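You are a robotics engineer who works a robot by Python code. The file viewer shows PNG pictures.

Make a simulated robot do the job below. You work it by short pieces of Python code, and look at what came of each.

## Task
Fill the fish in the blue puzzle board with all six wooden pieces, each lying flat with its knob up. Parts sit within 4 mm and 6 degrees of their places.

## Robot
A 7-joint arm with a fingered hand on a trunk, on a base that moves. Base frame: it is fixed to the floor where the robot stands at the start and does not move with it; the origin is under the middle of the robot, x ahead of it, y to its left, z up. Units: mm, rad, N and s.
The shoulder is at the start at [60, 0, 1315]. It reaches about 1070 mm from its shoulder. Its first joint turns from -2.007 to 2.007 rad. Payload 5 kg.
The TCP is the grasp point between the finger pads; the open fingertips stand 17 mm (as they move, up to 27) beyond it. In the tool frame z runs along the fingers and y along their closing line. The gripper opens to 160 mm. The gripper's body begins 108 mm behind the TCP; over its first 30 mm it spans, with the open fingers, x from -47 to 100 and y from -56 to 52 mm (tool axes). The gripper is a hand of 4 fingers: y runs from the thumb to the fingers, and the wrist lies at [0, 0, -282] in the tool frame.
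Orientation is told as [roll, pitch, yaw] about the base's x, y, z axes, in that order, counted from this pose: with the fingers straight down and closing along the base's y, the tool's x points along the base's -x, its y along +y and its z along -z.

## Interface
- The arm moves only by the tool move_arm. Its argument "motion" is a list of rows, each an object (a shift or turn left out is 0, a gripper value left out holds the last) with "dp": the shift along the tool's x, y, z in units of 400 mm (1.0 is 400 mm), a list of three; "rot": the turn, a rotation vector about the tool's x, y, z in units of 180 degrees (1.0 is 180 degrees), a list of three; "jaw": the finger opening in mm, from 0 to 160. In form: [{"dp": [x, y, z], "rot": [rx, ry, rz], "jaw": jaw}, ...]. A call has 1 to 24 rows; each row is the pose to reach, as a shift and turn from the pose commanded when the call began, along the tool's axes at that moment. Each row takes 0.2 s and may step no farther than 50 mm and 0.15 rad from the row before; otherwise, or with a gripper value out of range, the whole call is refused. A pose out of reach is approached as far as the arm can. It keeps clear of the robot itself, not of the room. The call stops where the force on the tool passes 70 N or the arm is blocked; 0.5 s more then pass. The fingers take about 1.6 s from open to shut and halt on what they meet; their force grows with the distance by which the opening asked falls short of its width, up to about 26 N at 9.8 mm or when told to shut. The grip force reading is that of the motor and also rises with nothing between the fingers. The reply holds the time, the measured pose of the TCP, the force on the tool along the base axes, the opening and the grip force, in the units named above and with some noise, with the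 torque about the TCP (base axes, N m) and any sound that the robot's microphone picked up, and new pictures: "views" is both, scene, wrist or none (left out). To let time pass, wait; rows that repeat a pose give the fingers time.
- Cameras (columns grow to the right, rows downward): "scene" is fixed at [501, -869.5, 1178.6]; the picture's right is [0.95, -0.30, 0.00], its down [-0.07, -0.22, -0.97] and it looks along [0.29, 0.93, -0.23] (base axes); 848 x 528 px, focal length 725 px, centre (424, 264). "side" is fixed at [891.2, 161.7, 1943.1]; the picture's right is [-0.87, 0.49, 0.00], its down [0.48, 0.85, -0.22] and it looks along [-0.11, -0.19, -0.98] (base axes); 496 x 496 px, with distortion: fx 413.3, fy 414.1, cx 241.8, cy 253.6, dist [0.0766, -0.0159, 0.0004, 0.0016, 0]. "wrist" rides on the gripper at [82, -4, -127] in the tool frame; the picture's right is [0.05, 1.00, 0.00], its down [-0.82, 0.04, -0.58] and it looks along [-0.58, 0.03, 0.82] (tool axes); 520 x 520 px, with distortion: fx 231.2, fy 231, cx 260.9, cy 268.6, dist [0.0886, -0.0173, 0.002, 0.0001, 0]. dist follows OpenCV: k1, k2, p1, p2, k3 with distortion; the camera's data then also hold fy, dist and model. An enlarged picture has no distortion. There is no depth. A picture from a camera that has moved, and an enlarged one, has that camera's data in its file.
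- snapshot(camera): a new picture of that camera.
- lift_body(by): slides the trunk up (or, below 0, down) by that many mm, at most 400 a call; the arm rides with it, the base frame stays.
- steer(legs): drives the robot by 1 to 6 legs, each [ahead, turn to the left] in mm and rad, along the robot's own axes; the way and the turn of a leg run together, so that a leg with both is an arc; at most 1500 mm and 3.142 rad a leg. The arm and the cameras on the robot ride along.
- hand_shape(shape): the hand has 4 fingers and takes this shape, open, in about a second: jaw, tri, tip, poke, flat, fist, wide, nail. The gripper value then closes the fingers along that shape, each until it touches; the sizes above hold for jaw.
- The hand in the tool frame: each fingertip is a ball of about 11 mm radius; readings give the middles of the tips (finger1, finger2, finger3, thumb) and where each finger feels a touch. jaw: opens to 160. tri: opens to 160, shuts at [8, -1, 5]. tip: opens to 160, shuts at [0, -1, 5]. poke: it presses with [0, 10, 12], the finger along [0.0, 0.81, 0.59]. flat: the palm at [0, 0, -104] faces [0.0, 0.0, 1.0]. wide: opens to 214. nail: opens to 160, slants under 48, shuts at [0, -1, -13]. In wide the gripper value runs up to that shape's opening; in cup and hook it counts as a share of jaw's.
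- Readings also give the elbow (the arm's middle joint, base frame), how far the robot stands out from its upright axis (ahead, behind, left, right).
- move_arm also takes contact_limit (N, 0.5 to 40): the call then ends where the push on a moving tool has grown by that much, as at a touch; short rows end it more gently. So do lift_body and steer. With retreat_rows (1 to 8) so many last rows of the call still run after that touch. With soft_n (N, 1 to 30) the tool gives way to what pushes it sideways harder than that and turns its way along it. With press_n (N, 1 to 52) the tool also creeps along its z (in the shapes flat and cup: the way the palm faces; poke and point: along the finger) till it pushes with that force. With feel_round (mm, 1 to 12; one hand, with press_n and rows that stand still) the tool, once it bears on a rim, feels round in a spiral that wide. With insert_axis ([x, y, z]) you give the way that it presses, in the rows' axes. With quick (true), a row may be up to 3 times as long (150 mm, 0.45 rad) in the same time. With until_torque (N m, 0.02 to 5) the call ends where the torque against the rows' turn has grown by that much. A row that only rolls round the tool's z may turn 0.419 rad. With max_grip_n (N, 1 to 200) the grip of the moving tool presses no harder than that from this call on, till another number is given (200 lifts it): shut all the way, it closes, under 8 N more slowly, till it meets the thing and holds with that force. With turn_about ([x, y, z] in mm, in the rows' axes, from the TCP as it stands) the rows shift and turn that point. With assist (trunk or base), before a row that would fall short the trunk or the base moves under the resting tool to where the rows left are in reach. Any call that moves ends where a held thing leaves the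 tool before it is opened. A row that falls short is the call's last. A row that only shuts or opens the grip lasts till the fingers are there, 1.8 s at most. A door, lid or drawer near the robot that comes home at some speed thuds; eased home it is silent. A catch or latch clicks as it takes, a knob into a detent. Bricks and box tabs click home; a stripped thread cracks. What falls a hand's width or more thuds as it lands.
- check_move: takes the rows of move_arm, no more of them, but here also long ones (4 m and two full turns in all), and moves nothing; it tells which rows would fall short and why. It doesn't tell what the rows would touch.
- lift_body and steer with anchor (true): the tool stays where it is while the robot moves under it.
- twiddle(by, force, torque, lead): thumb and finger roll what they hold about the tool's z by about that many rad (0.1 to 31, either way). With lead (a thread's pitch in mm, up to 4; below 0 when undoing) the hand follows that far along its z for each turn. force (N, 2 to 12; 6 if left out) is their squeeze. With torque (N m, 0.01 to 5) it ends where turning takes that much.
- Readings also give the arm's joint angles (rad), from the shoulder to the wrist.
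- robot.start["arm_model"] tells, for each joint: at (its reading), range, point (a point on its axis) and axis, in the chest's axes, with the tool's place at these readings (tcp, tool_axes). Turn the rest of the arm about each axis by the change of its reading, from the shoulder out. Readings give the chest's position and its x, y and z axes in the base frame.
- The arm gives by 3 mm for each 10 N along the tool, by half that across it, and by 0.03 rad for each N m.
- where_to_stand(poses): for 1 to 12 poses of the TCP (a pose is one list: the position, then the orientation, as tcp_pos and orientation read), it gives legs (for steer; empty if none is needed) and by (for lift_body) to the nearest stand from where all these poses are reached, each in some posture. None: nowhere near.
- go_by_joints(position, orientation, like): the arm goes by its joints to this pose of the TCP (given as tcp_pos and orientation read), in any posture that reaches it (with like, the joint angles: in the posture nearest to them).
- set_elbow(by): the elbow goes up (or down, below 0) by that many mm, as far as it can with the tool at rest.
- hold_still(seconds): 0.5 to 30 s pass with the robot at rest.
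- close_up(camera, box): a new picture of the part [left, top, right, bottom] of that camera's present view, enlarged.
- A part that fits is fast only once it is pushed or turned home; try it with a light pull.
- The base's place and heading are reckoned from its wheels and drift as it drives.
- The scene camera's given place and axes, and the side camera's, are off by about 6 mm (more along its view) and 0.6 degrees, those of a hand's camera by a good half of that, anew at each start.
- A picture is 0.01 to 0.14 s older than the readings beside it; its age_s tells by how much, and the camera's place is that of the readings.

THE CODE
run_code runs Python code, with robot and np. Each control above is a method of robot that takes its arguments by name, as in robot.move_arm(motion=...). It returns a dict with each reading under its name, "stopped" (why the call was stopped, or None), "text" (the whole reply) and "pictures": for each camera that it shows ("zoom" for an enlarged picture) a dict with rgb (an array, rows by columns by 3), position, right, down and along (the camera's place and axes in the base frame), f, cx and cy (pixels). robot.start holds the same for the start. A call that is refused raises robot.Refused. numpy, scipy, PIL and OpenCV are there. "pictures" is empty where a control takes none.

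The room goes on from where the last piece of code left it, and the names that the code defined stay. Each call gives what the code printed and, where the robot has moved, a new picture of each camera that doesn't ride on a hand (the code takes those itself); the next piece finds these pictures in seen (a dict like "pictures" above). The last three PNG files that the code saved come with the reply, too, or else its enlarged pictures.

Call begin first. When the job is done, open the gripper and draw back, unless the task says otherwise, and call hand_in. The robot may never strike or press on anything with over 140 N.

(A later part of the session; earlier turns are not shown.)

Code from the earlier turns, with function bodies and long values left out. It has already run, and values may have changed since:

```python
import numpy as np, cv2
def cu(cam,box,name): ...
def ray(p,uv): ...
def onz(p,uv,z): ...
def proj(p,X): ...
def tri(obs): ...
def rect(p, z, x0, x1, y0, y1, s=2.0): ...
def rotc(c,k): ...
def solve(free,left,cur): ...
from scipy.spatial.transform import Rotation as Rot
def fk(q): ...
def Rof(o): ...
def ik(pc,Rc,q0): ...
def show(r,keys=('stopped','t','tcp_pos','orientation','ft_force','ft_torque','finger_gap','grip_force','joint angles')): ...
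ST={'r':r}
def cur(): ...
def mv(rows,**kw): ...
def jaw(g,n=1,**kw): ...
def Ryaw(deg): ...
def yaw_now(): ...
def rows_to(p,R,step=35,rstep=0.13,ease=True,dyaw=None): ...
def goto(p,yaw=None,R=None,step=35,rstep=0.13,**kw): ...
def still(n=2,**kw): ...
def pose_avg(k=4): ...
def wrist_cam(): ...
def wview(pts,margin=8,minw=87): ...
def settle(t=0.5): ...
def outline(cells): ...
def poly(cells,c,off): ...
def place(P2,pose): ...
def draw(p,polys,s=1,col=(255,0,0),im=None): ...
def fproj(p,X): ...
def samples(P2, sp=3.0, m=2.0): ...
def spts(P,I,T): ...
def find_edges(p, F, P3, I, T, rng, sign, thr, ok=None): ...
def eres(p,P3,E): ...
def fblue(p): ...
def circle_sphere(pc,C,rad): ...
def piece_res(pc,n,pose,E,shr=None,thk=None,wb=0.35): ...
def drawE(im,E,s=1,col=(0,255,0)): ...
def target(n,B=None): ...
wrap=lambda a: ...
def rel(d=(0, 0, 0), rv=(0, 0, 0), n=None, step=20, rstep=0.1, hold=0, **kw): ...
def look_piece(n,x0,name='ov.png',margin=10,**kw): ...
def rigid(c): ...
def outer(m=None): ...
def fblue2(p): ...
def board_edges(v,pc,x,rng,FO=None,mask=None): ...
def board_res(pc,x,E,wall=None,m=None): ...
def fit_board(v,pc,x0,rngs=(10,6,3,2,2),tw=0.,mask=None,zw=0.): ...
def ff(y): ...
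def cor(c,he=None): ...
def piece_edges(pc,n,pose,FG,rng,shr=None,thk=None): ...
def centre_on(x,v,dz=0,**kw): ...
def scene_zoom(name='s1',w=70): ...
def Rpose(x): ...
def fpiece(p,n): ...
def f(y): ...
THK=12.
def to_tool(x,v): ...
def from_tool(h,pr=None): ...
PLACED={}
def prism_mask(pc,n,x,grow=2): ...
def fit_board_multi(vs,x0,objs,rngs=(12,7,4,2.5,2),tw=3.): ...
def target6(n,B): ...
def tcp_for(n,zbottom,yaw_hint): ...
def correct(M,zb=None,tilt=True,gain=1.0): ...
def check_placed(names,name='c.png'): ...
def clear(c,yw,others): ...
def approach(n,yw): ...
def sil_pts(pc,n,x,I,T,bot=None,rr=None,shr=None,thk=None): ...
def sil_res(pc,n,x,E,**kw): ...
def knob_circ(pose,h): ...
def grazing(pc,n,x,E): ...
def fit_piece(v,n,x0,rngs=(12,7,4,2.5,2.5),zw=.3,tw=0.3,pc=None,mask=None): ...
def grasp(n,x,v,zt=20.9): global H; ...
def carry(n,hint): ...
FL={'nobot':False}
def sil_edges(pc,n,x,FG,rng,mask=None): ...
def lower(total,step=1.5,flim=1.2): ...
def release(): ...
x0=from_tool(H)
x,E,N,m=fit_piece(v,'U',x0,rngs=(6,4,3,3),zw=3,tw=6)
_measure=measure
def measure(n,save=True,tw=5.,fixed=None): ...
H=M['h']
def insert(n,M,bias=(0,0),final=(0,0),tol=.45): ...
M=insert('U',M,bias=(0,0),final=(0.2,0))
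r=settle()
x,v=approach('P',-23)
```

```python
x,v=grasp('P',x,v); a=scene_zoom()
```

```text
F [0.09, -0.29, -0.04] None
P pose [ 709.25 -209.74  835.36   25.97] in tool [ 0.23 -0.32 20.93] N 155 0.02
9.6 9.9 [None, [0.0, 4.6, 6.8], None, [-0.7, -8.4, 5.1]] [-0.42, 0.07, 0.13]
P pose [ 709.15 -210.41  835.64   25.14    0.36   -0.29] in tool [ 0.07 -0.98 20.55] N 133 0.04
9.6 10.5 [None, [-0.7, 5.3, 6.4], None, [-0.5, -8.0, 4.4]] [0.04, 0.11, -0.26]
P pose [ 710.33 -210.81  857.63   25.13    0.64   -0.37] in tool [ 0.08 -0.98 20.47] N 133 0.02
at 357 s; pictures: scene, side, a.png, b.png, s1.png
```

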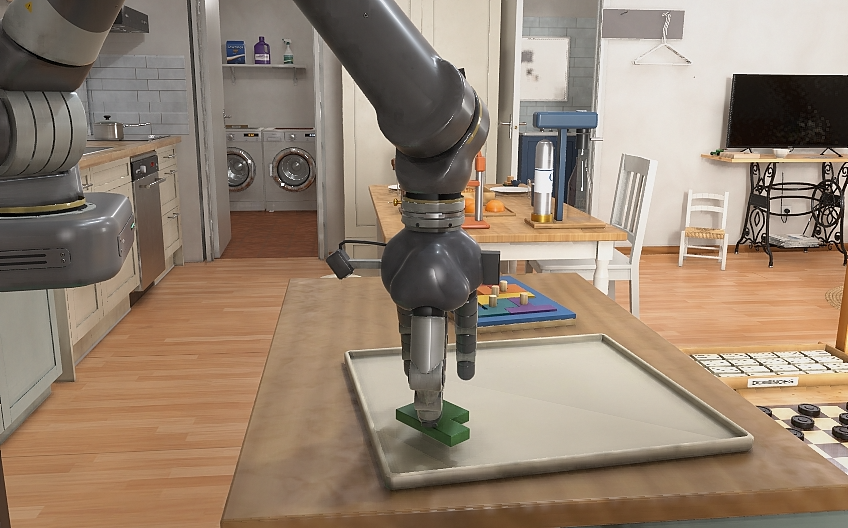

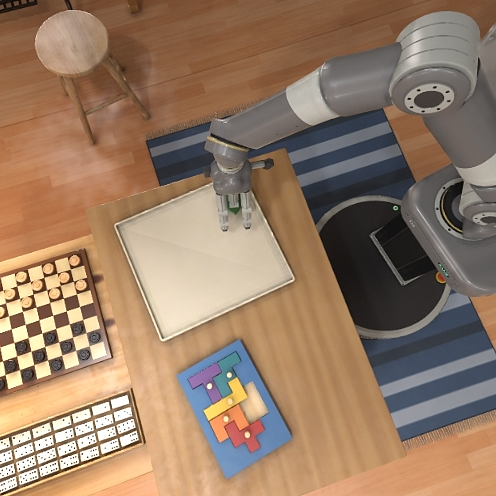

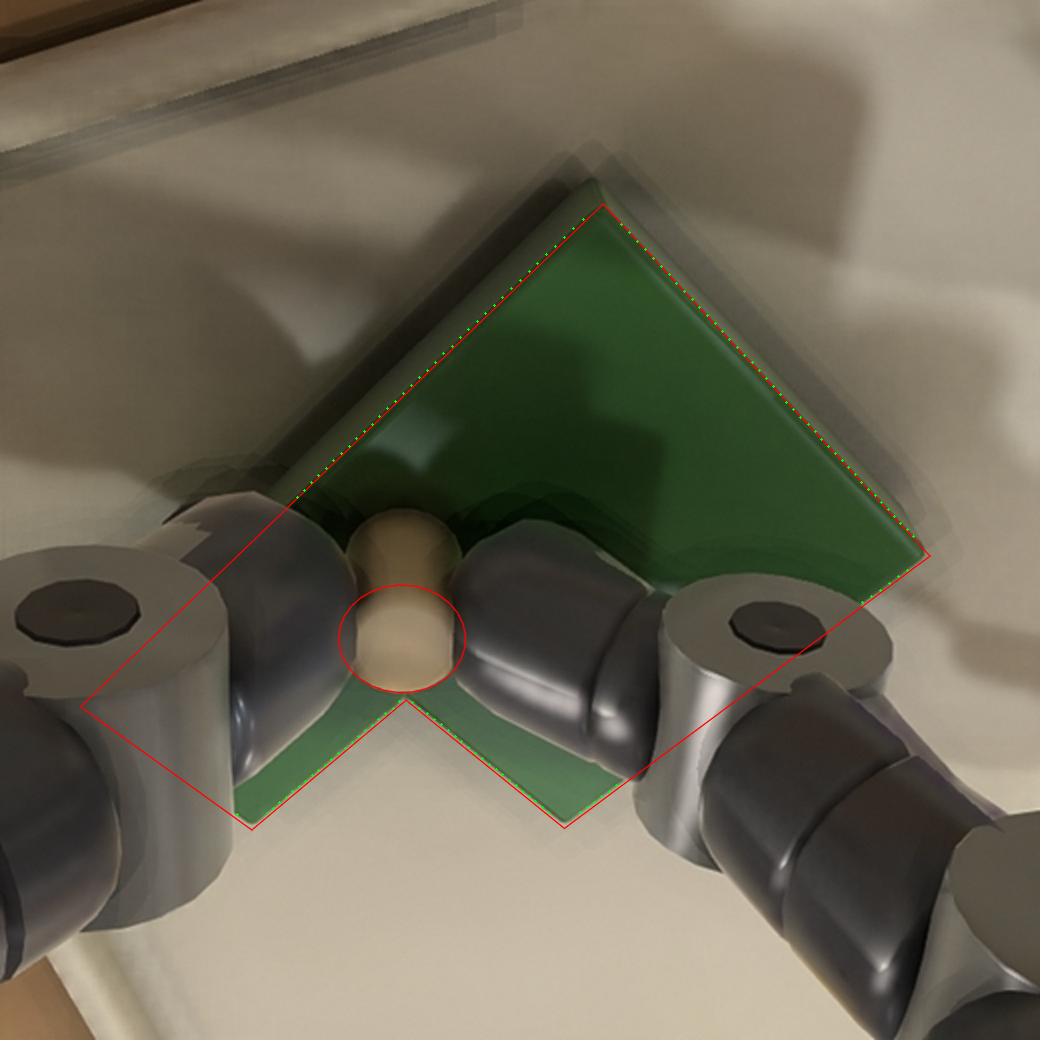

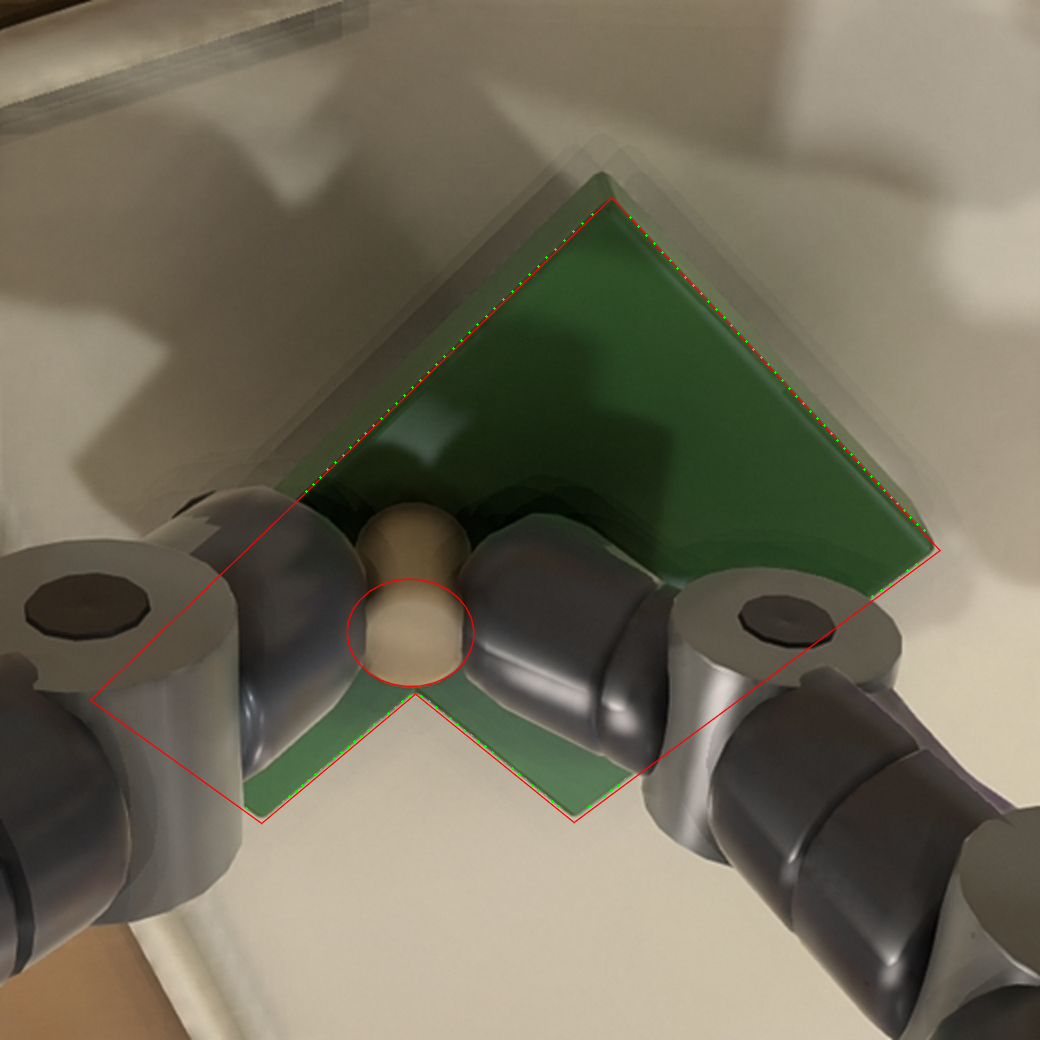

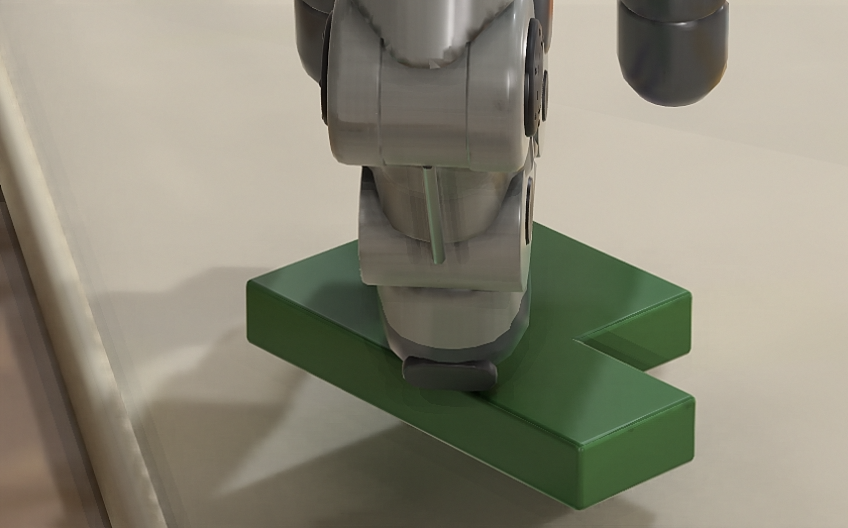

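```python
M=carry('P',-49)
```

```text
[918.18035313 289.43554998 885.52148898] -48.26797632253181
{'stopped': None, 't': 366.5, 'tcp_pos': [919.4, 289.3, 885.9], 'orientation': [0.002, 0.004, -0.839], 'ft_force': [0.3, 0.1, -0.2], 'ft_torque': [-0.03, -0.02, 0.0], 'finger_gap': 9.6, 'grip_force': 9.9, 'joint angles': [-0.209, 0.815, 0.044, 1.417, -0.323, 1.068, -0.763]}
P err xy [ 1.72 -0.17] bottom over rim 15.56 rot [0.24 0.14 0.07] | in tool [-0.07 -0.87 21.03] dR [0.16 0.06 0.15] N 170 0.07 | board [972.74 176.79 837.29  -0.18   0.06  -0.1 ] N 208 0.07
P err xy [ 0.91 -0.9 ] bottom over rim 7.08 rot [-0.39 -0.13 -0.28] | in tool [-0.11 -0.86 21.17] dR [0.17 0.07 0.11] N 167 0.07 | board [971.68 176.82 837.2   -0.2    0.04  -0.03] N 179 0.06
P err xy [ 0.13 -0.  ] bottom over rim 6.05 rot [-0.38 -0.13 -0.26] | in tool [-0.09 -0.86 21.13] dR [0.17 0.07 0.11] N 164 0.06 | board [972.5  176.84 837.58  -0.22   0.07   0.01] N 166 0.05
[-0.15, 0.04, 0.04]
at 369 s; pictures: scene, side, m1.png, m2.png
```

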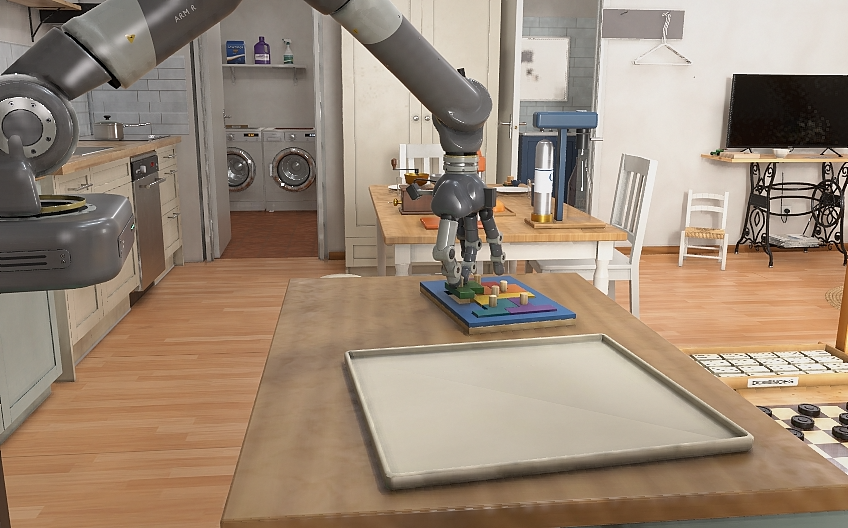

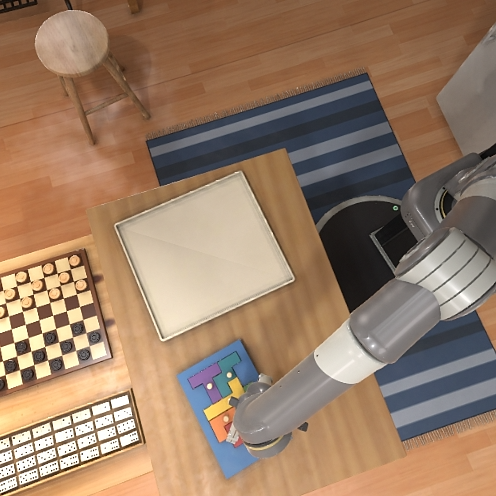

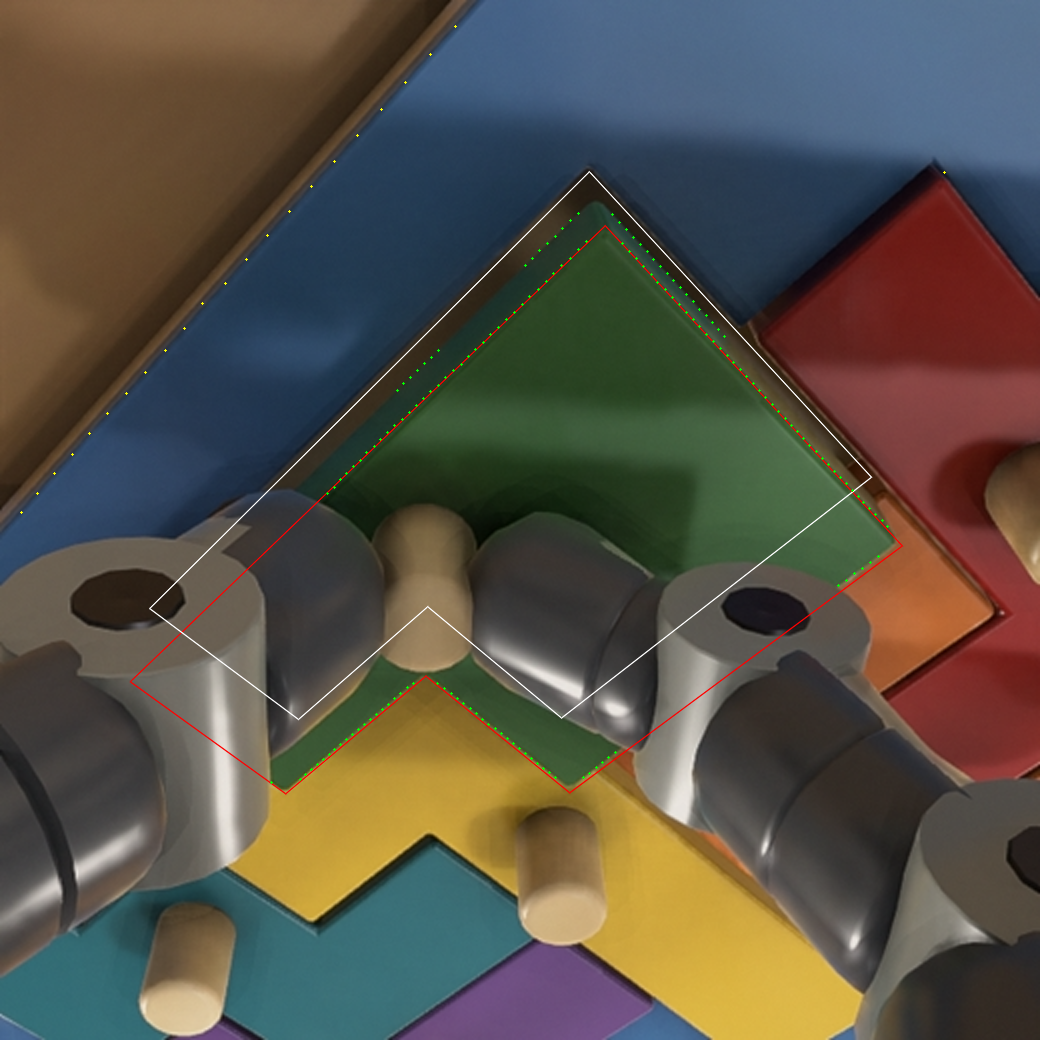

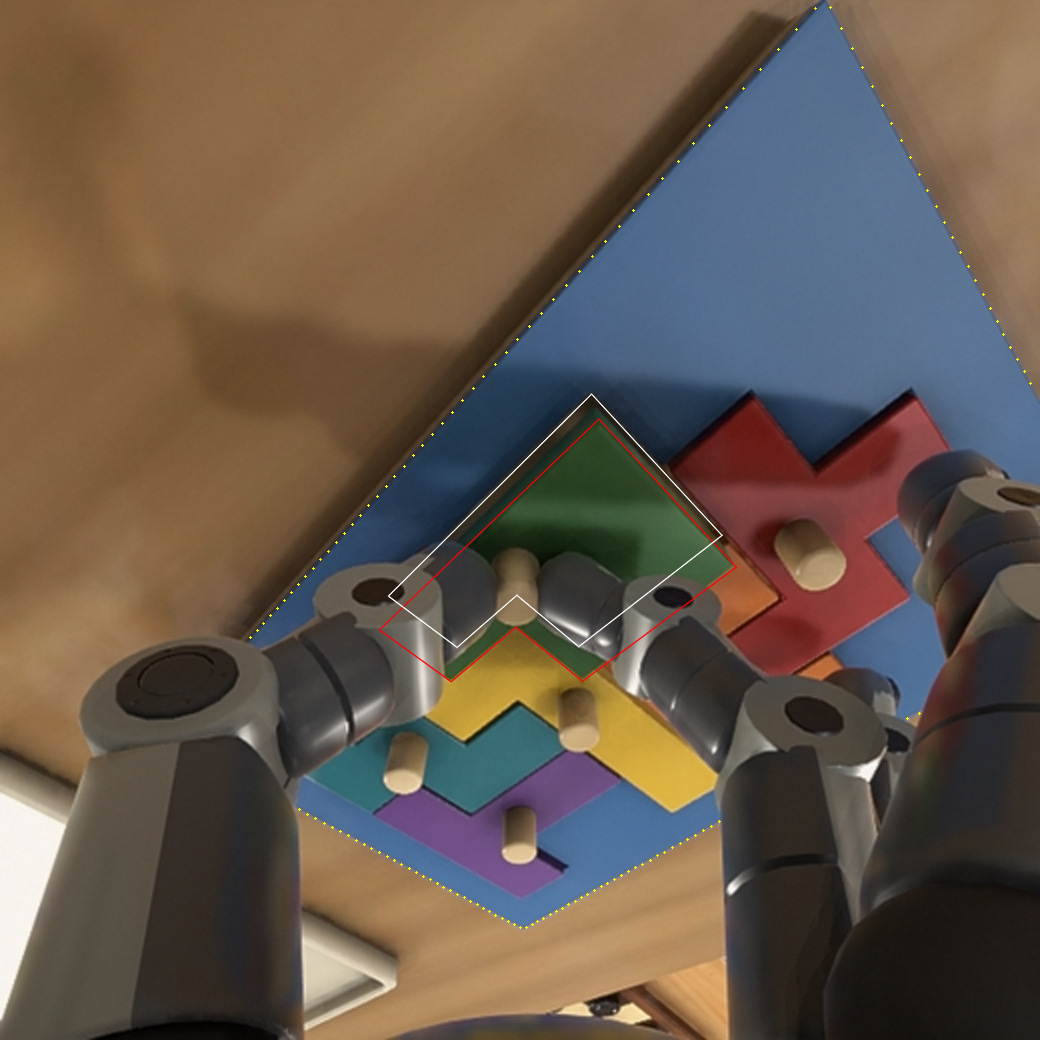

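```python
H=M['h']; FL['fixed']=True
M=insert('P',M,bias=(-0.15,0),final=(-0.1,0)); a=scene_zoom()
```

```text
down 1.5 z 874.7 F [-0.38  0.2  -0.5 ] gap 9.6
down 3.0 z 872.4 F [-0.09 -0.24 -0.5 ] gap 9.6
down 4.0 z 871.2 F [-0.24 -0.17 -0.43] gap 9.6
P err xy [0.31 0.32] bottom over rim 1.26 rot [-0.51  0.   -0.14] | in tool [-0.39 -0.95 21.54] dR [ 0.18  0.05 -0.13] N 131 0.14 | board [971.68 175.71 836.41  -0.15  -0.01   0.01] N 160 0.06
    fixed hold: err [0.18 0.61] bottom 1.67 rot [-0.43 -0.16 -0.27]
P err xy [ 0.14 -0.6 ] bottom over rim 1.04 rot [-0.51  0.02  0.35] | in tool [-0.41 -0.94 21.56] dR [ 0.18  0.05 -0.12] N 130 0.14 | board [971.92 176.61 838.54  -0.25  -0.05  -0.04] N 159 0.06
    fixed hold: err [-0.02 -0.31] bottom 1.47 rot [-0.43 -0.15  0.23]
down 1.5 z 870.0 F [-0.01  0.31 -0.11] gap 9.6
down 3.0 z 868.3 F [ 0.11 -0.07 -0.08] gap 9.7
down 4.5 z 866.8 F [-0.08  0.02 -0.14] gap 9.7
down 5.0 z 866.8 F [-0.14 -0.23 -0.23] gap 9.7
P err xy [-0.03 -0.15] bottom over rim -3.55 rot [-0.56  0.02  0.35] | in tool [-0.39 -0.95 21.56] dR [ 0.18  0.04 -0.13] N 128 0.15 | board [972.08 176.68 836.87  -0.13  -0.04  -0.  ] N 154 0.05
    fixed hold: err [-0.16  0.13] bottom -3.12 rot [-0.48 -0.14  0.22]
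down 1.0 z 865.6 F [ 0.33  0.04 -0.65] gap 9.7
down 2.0 z 864.3 F [ 0.01  0.42 -0.63] gap 9.7
down 3.0 z 864.4 F [-0.12  0.07 -0.36] gap 9.7
down 4.0 z 863.1 F [ 0.45 -0.02 -0.25] gap 9.7
down 5.0 z 861.7 F [-0.05 -0.13  0.43] gap 9.7
down 6.0 z 861.4 F [-0.51 -0.38  1.97] gap 9.6
P err xy [-0.78  0.4 ] bottom over rim -7.83 rot [-0.37 -0.4   0.07] | in tool [-0.01 -0.8  20.14] dR [-0.17 -0.11  0.18] N 130 0.11 | board [972.49 176.79 837.19  -0.09  -0.03  -0.03] N 149 0.06
    fixed hold: err [-0.77  0.29] bottom -8.82 rot [-0.41 -0.2   0.24]
at 383 s; pictures: scene, side, m1.png, m2.png, s1.png
```

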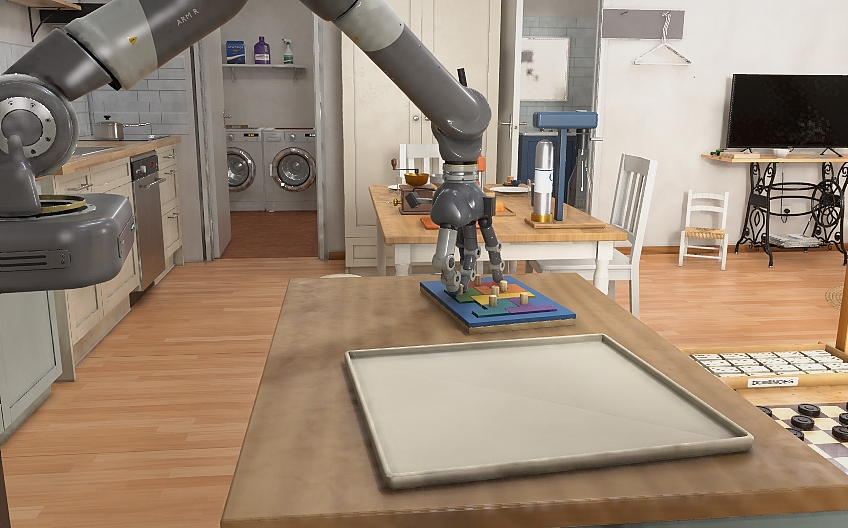

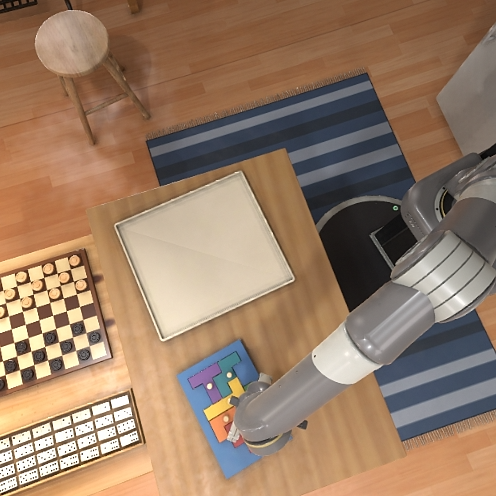

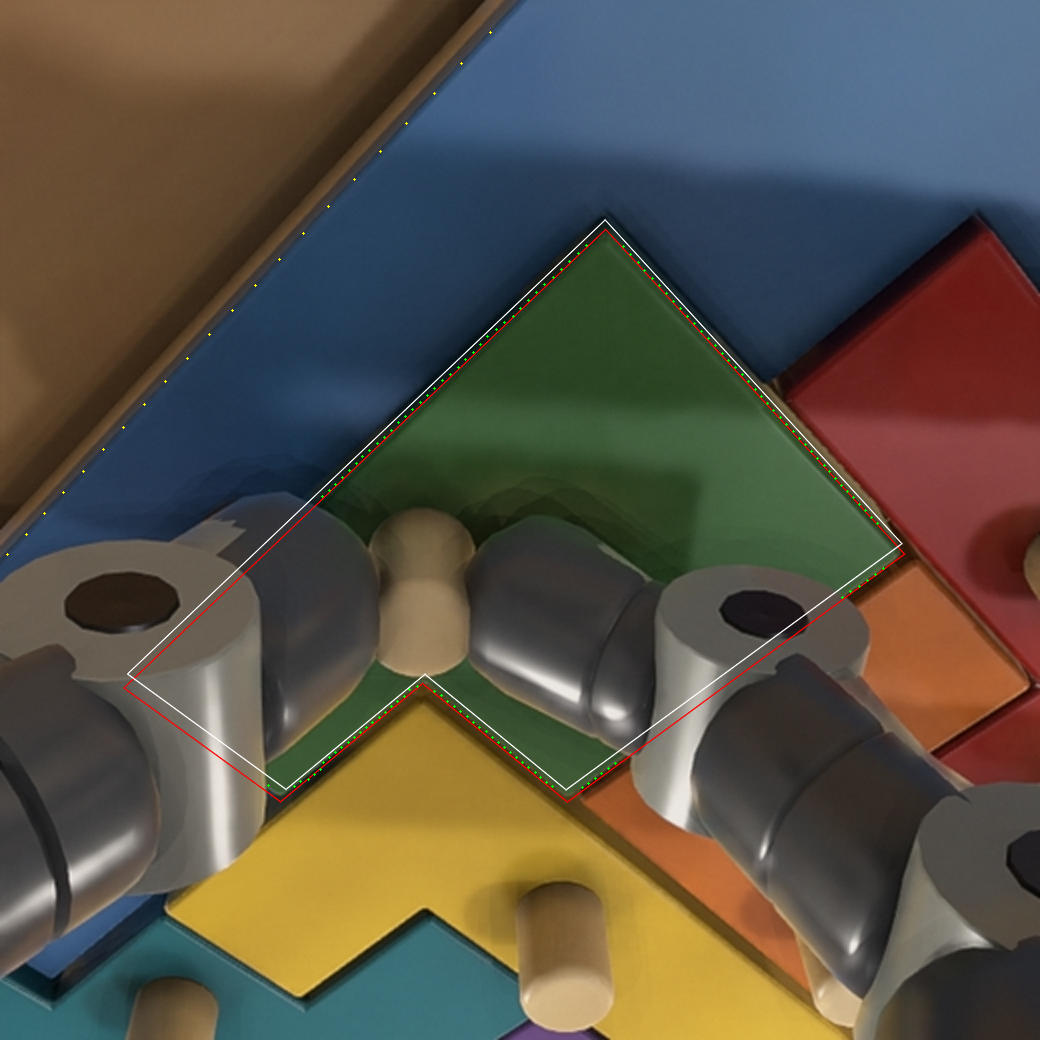

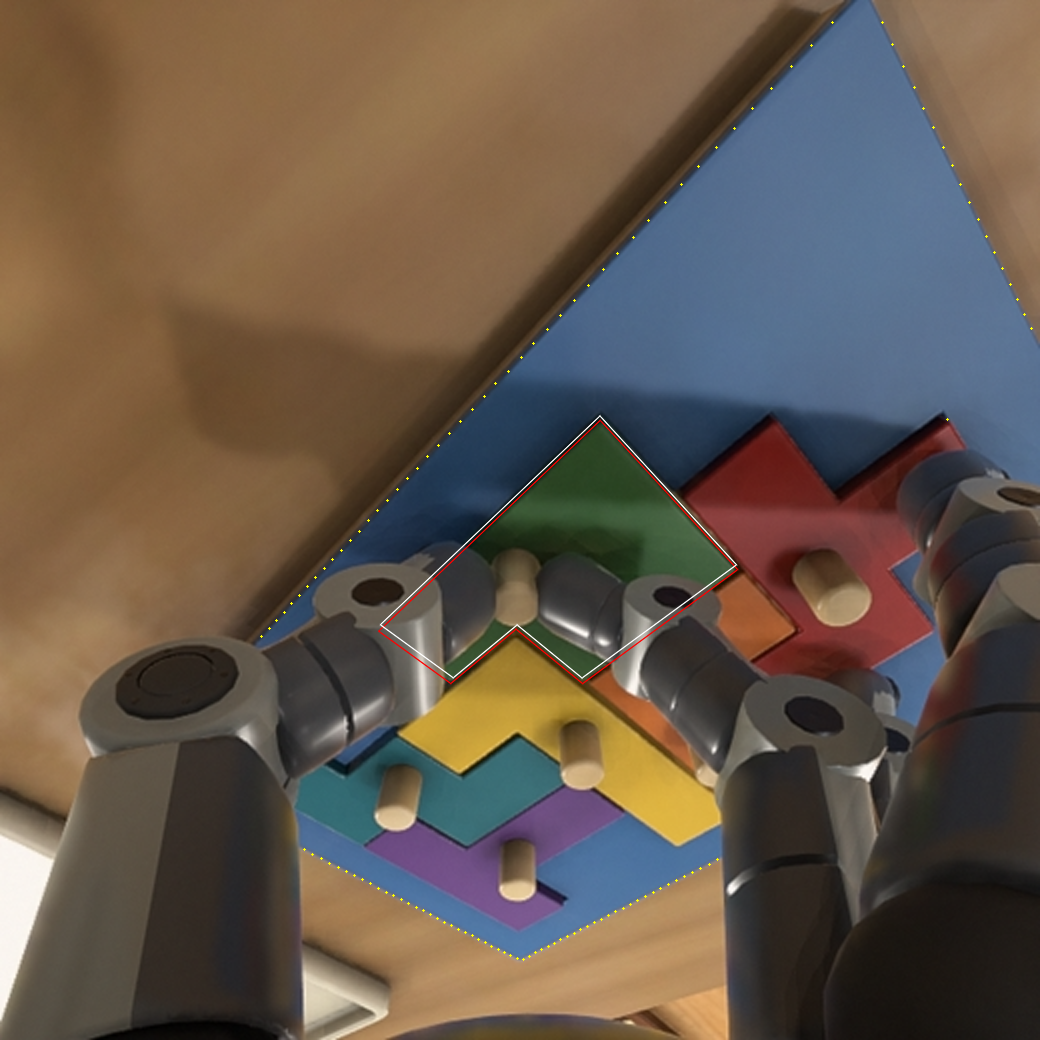

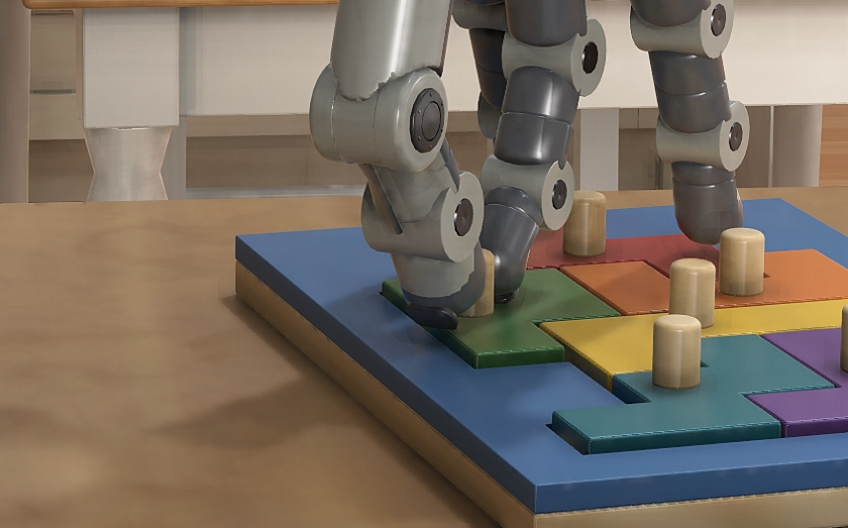

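```python
r=rel((0,0,0.6)); r=release(); PLACED['P']=target('P')+[0,0,4,0]
r=goto((965,265,945),0); r=jaw(160,2); r=settle(); B=check_placed('TWLFUP')
r=goto((965,265,990),0); r=goto((650,-130,1040),0); r=settle(2.0); show(r)
a=cu('side',[160,330,310,480],'z1'); b=cu('scene',[410,255,590,345],'z3')
```

```text
opened 16.8 0.0 [0.1, 0.36, 0.72] [None, [5.3, 15.4, 18.0], None, None]
board [972.91 176.59 836.37  -0.07   0.11  -0.12] 464 0.12
T off [-0.02 -0.6   4.19] rot [-0.04 -0.11 -0.22] 181 0.17
W off [0.78 0.35 3.88] rot [-0.35 -0.09 -0.15] 203 0.22
L off [0.87 0.52 3.92] rot [-0.67 -0.1   0.35] 117 0.35
F off [-0.25  0.88  4.14] rot [-0.38  0.04 -0.2 ] 228 0.11
U off [-0.41  1.06  4.19] rot [-0.49 -0.02 -0.38] 107 0.12
P off [-0.51  0.76  4.17] rot [-0.25  0.06 -0.01] 124 0.23
{'stopped': None, 't': 400.7, 'tcp_pos': [650.2, -129.9, 1041.3], 'orientation': [0.0, 0.002, -0.001], 'ft_force': [-0.7, 0.0, 0.6], 'ft_torque': [0.01, -0.05, 0.01], 'finger_gap': 159.1, 'grip_force': 0.1, 'joint angles': [0.684, 0.166, 0.049, 2.016, -0.318, 1.126, -2.512]}
at 401 s; pictures: scene, side, c.png, z1.png, z3.png
```

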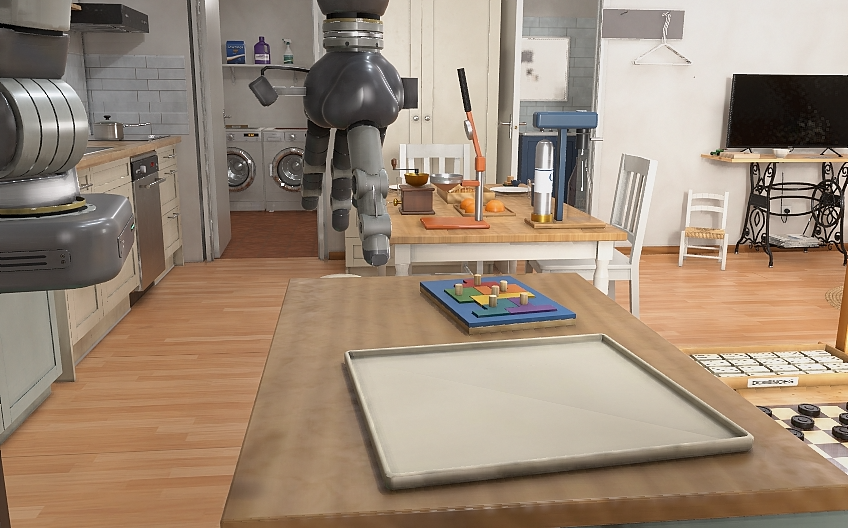

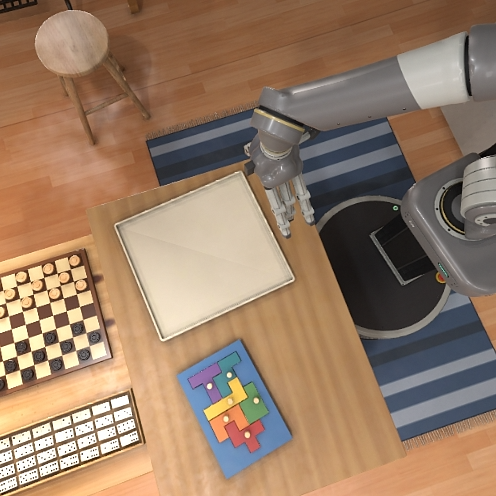

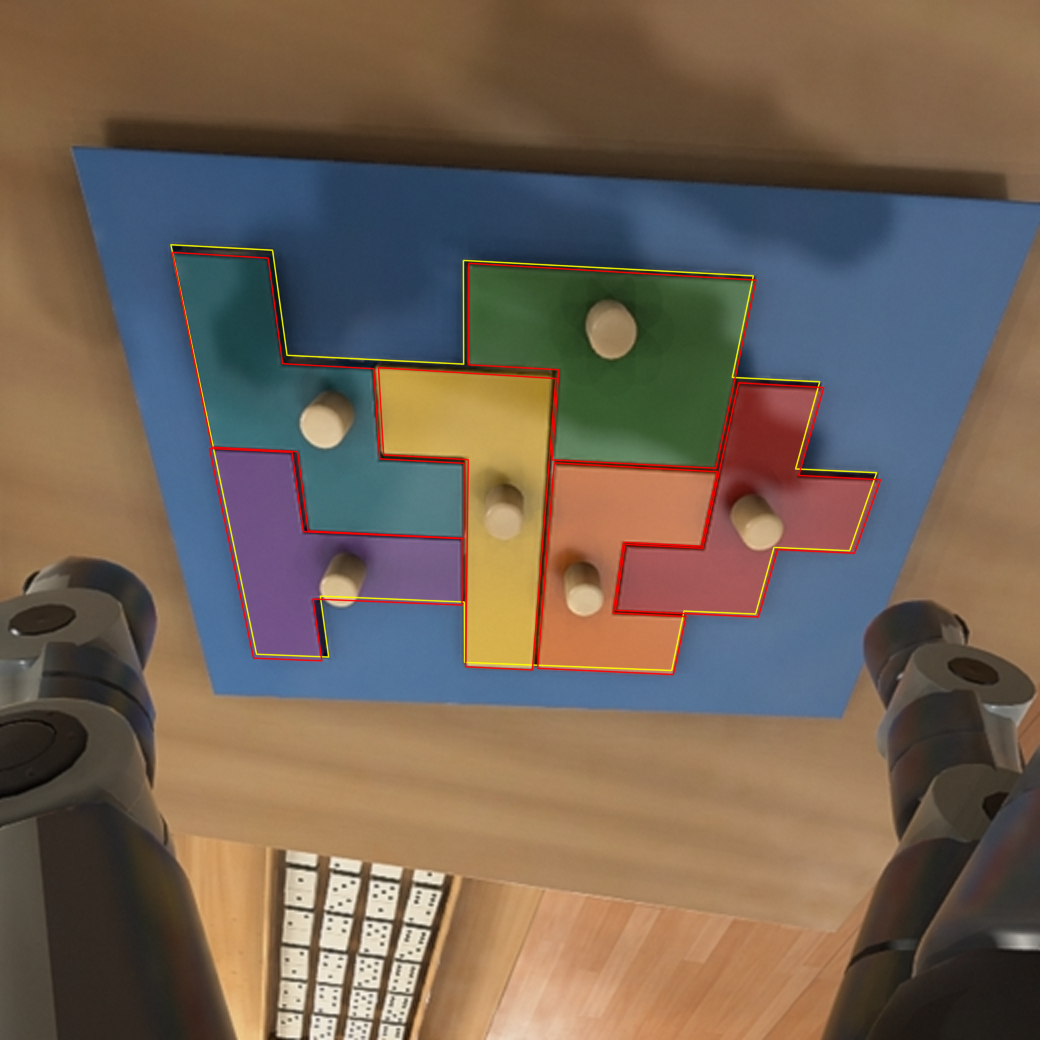

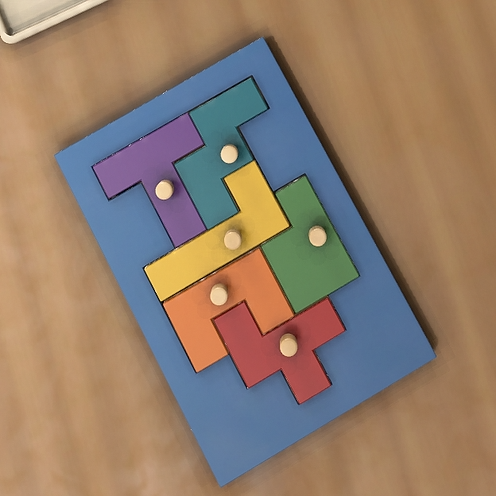

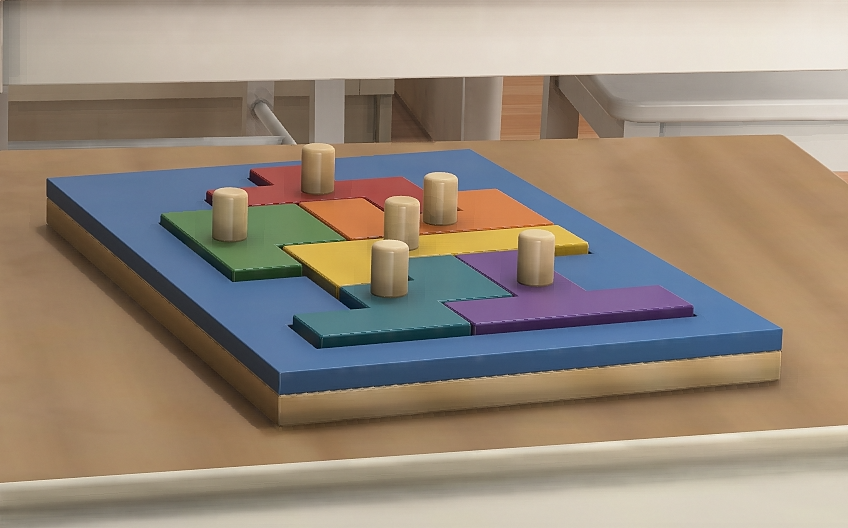

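Request:
hand_in()

```text
Handed in.
```

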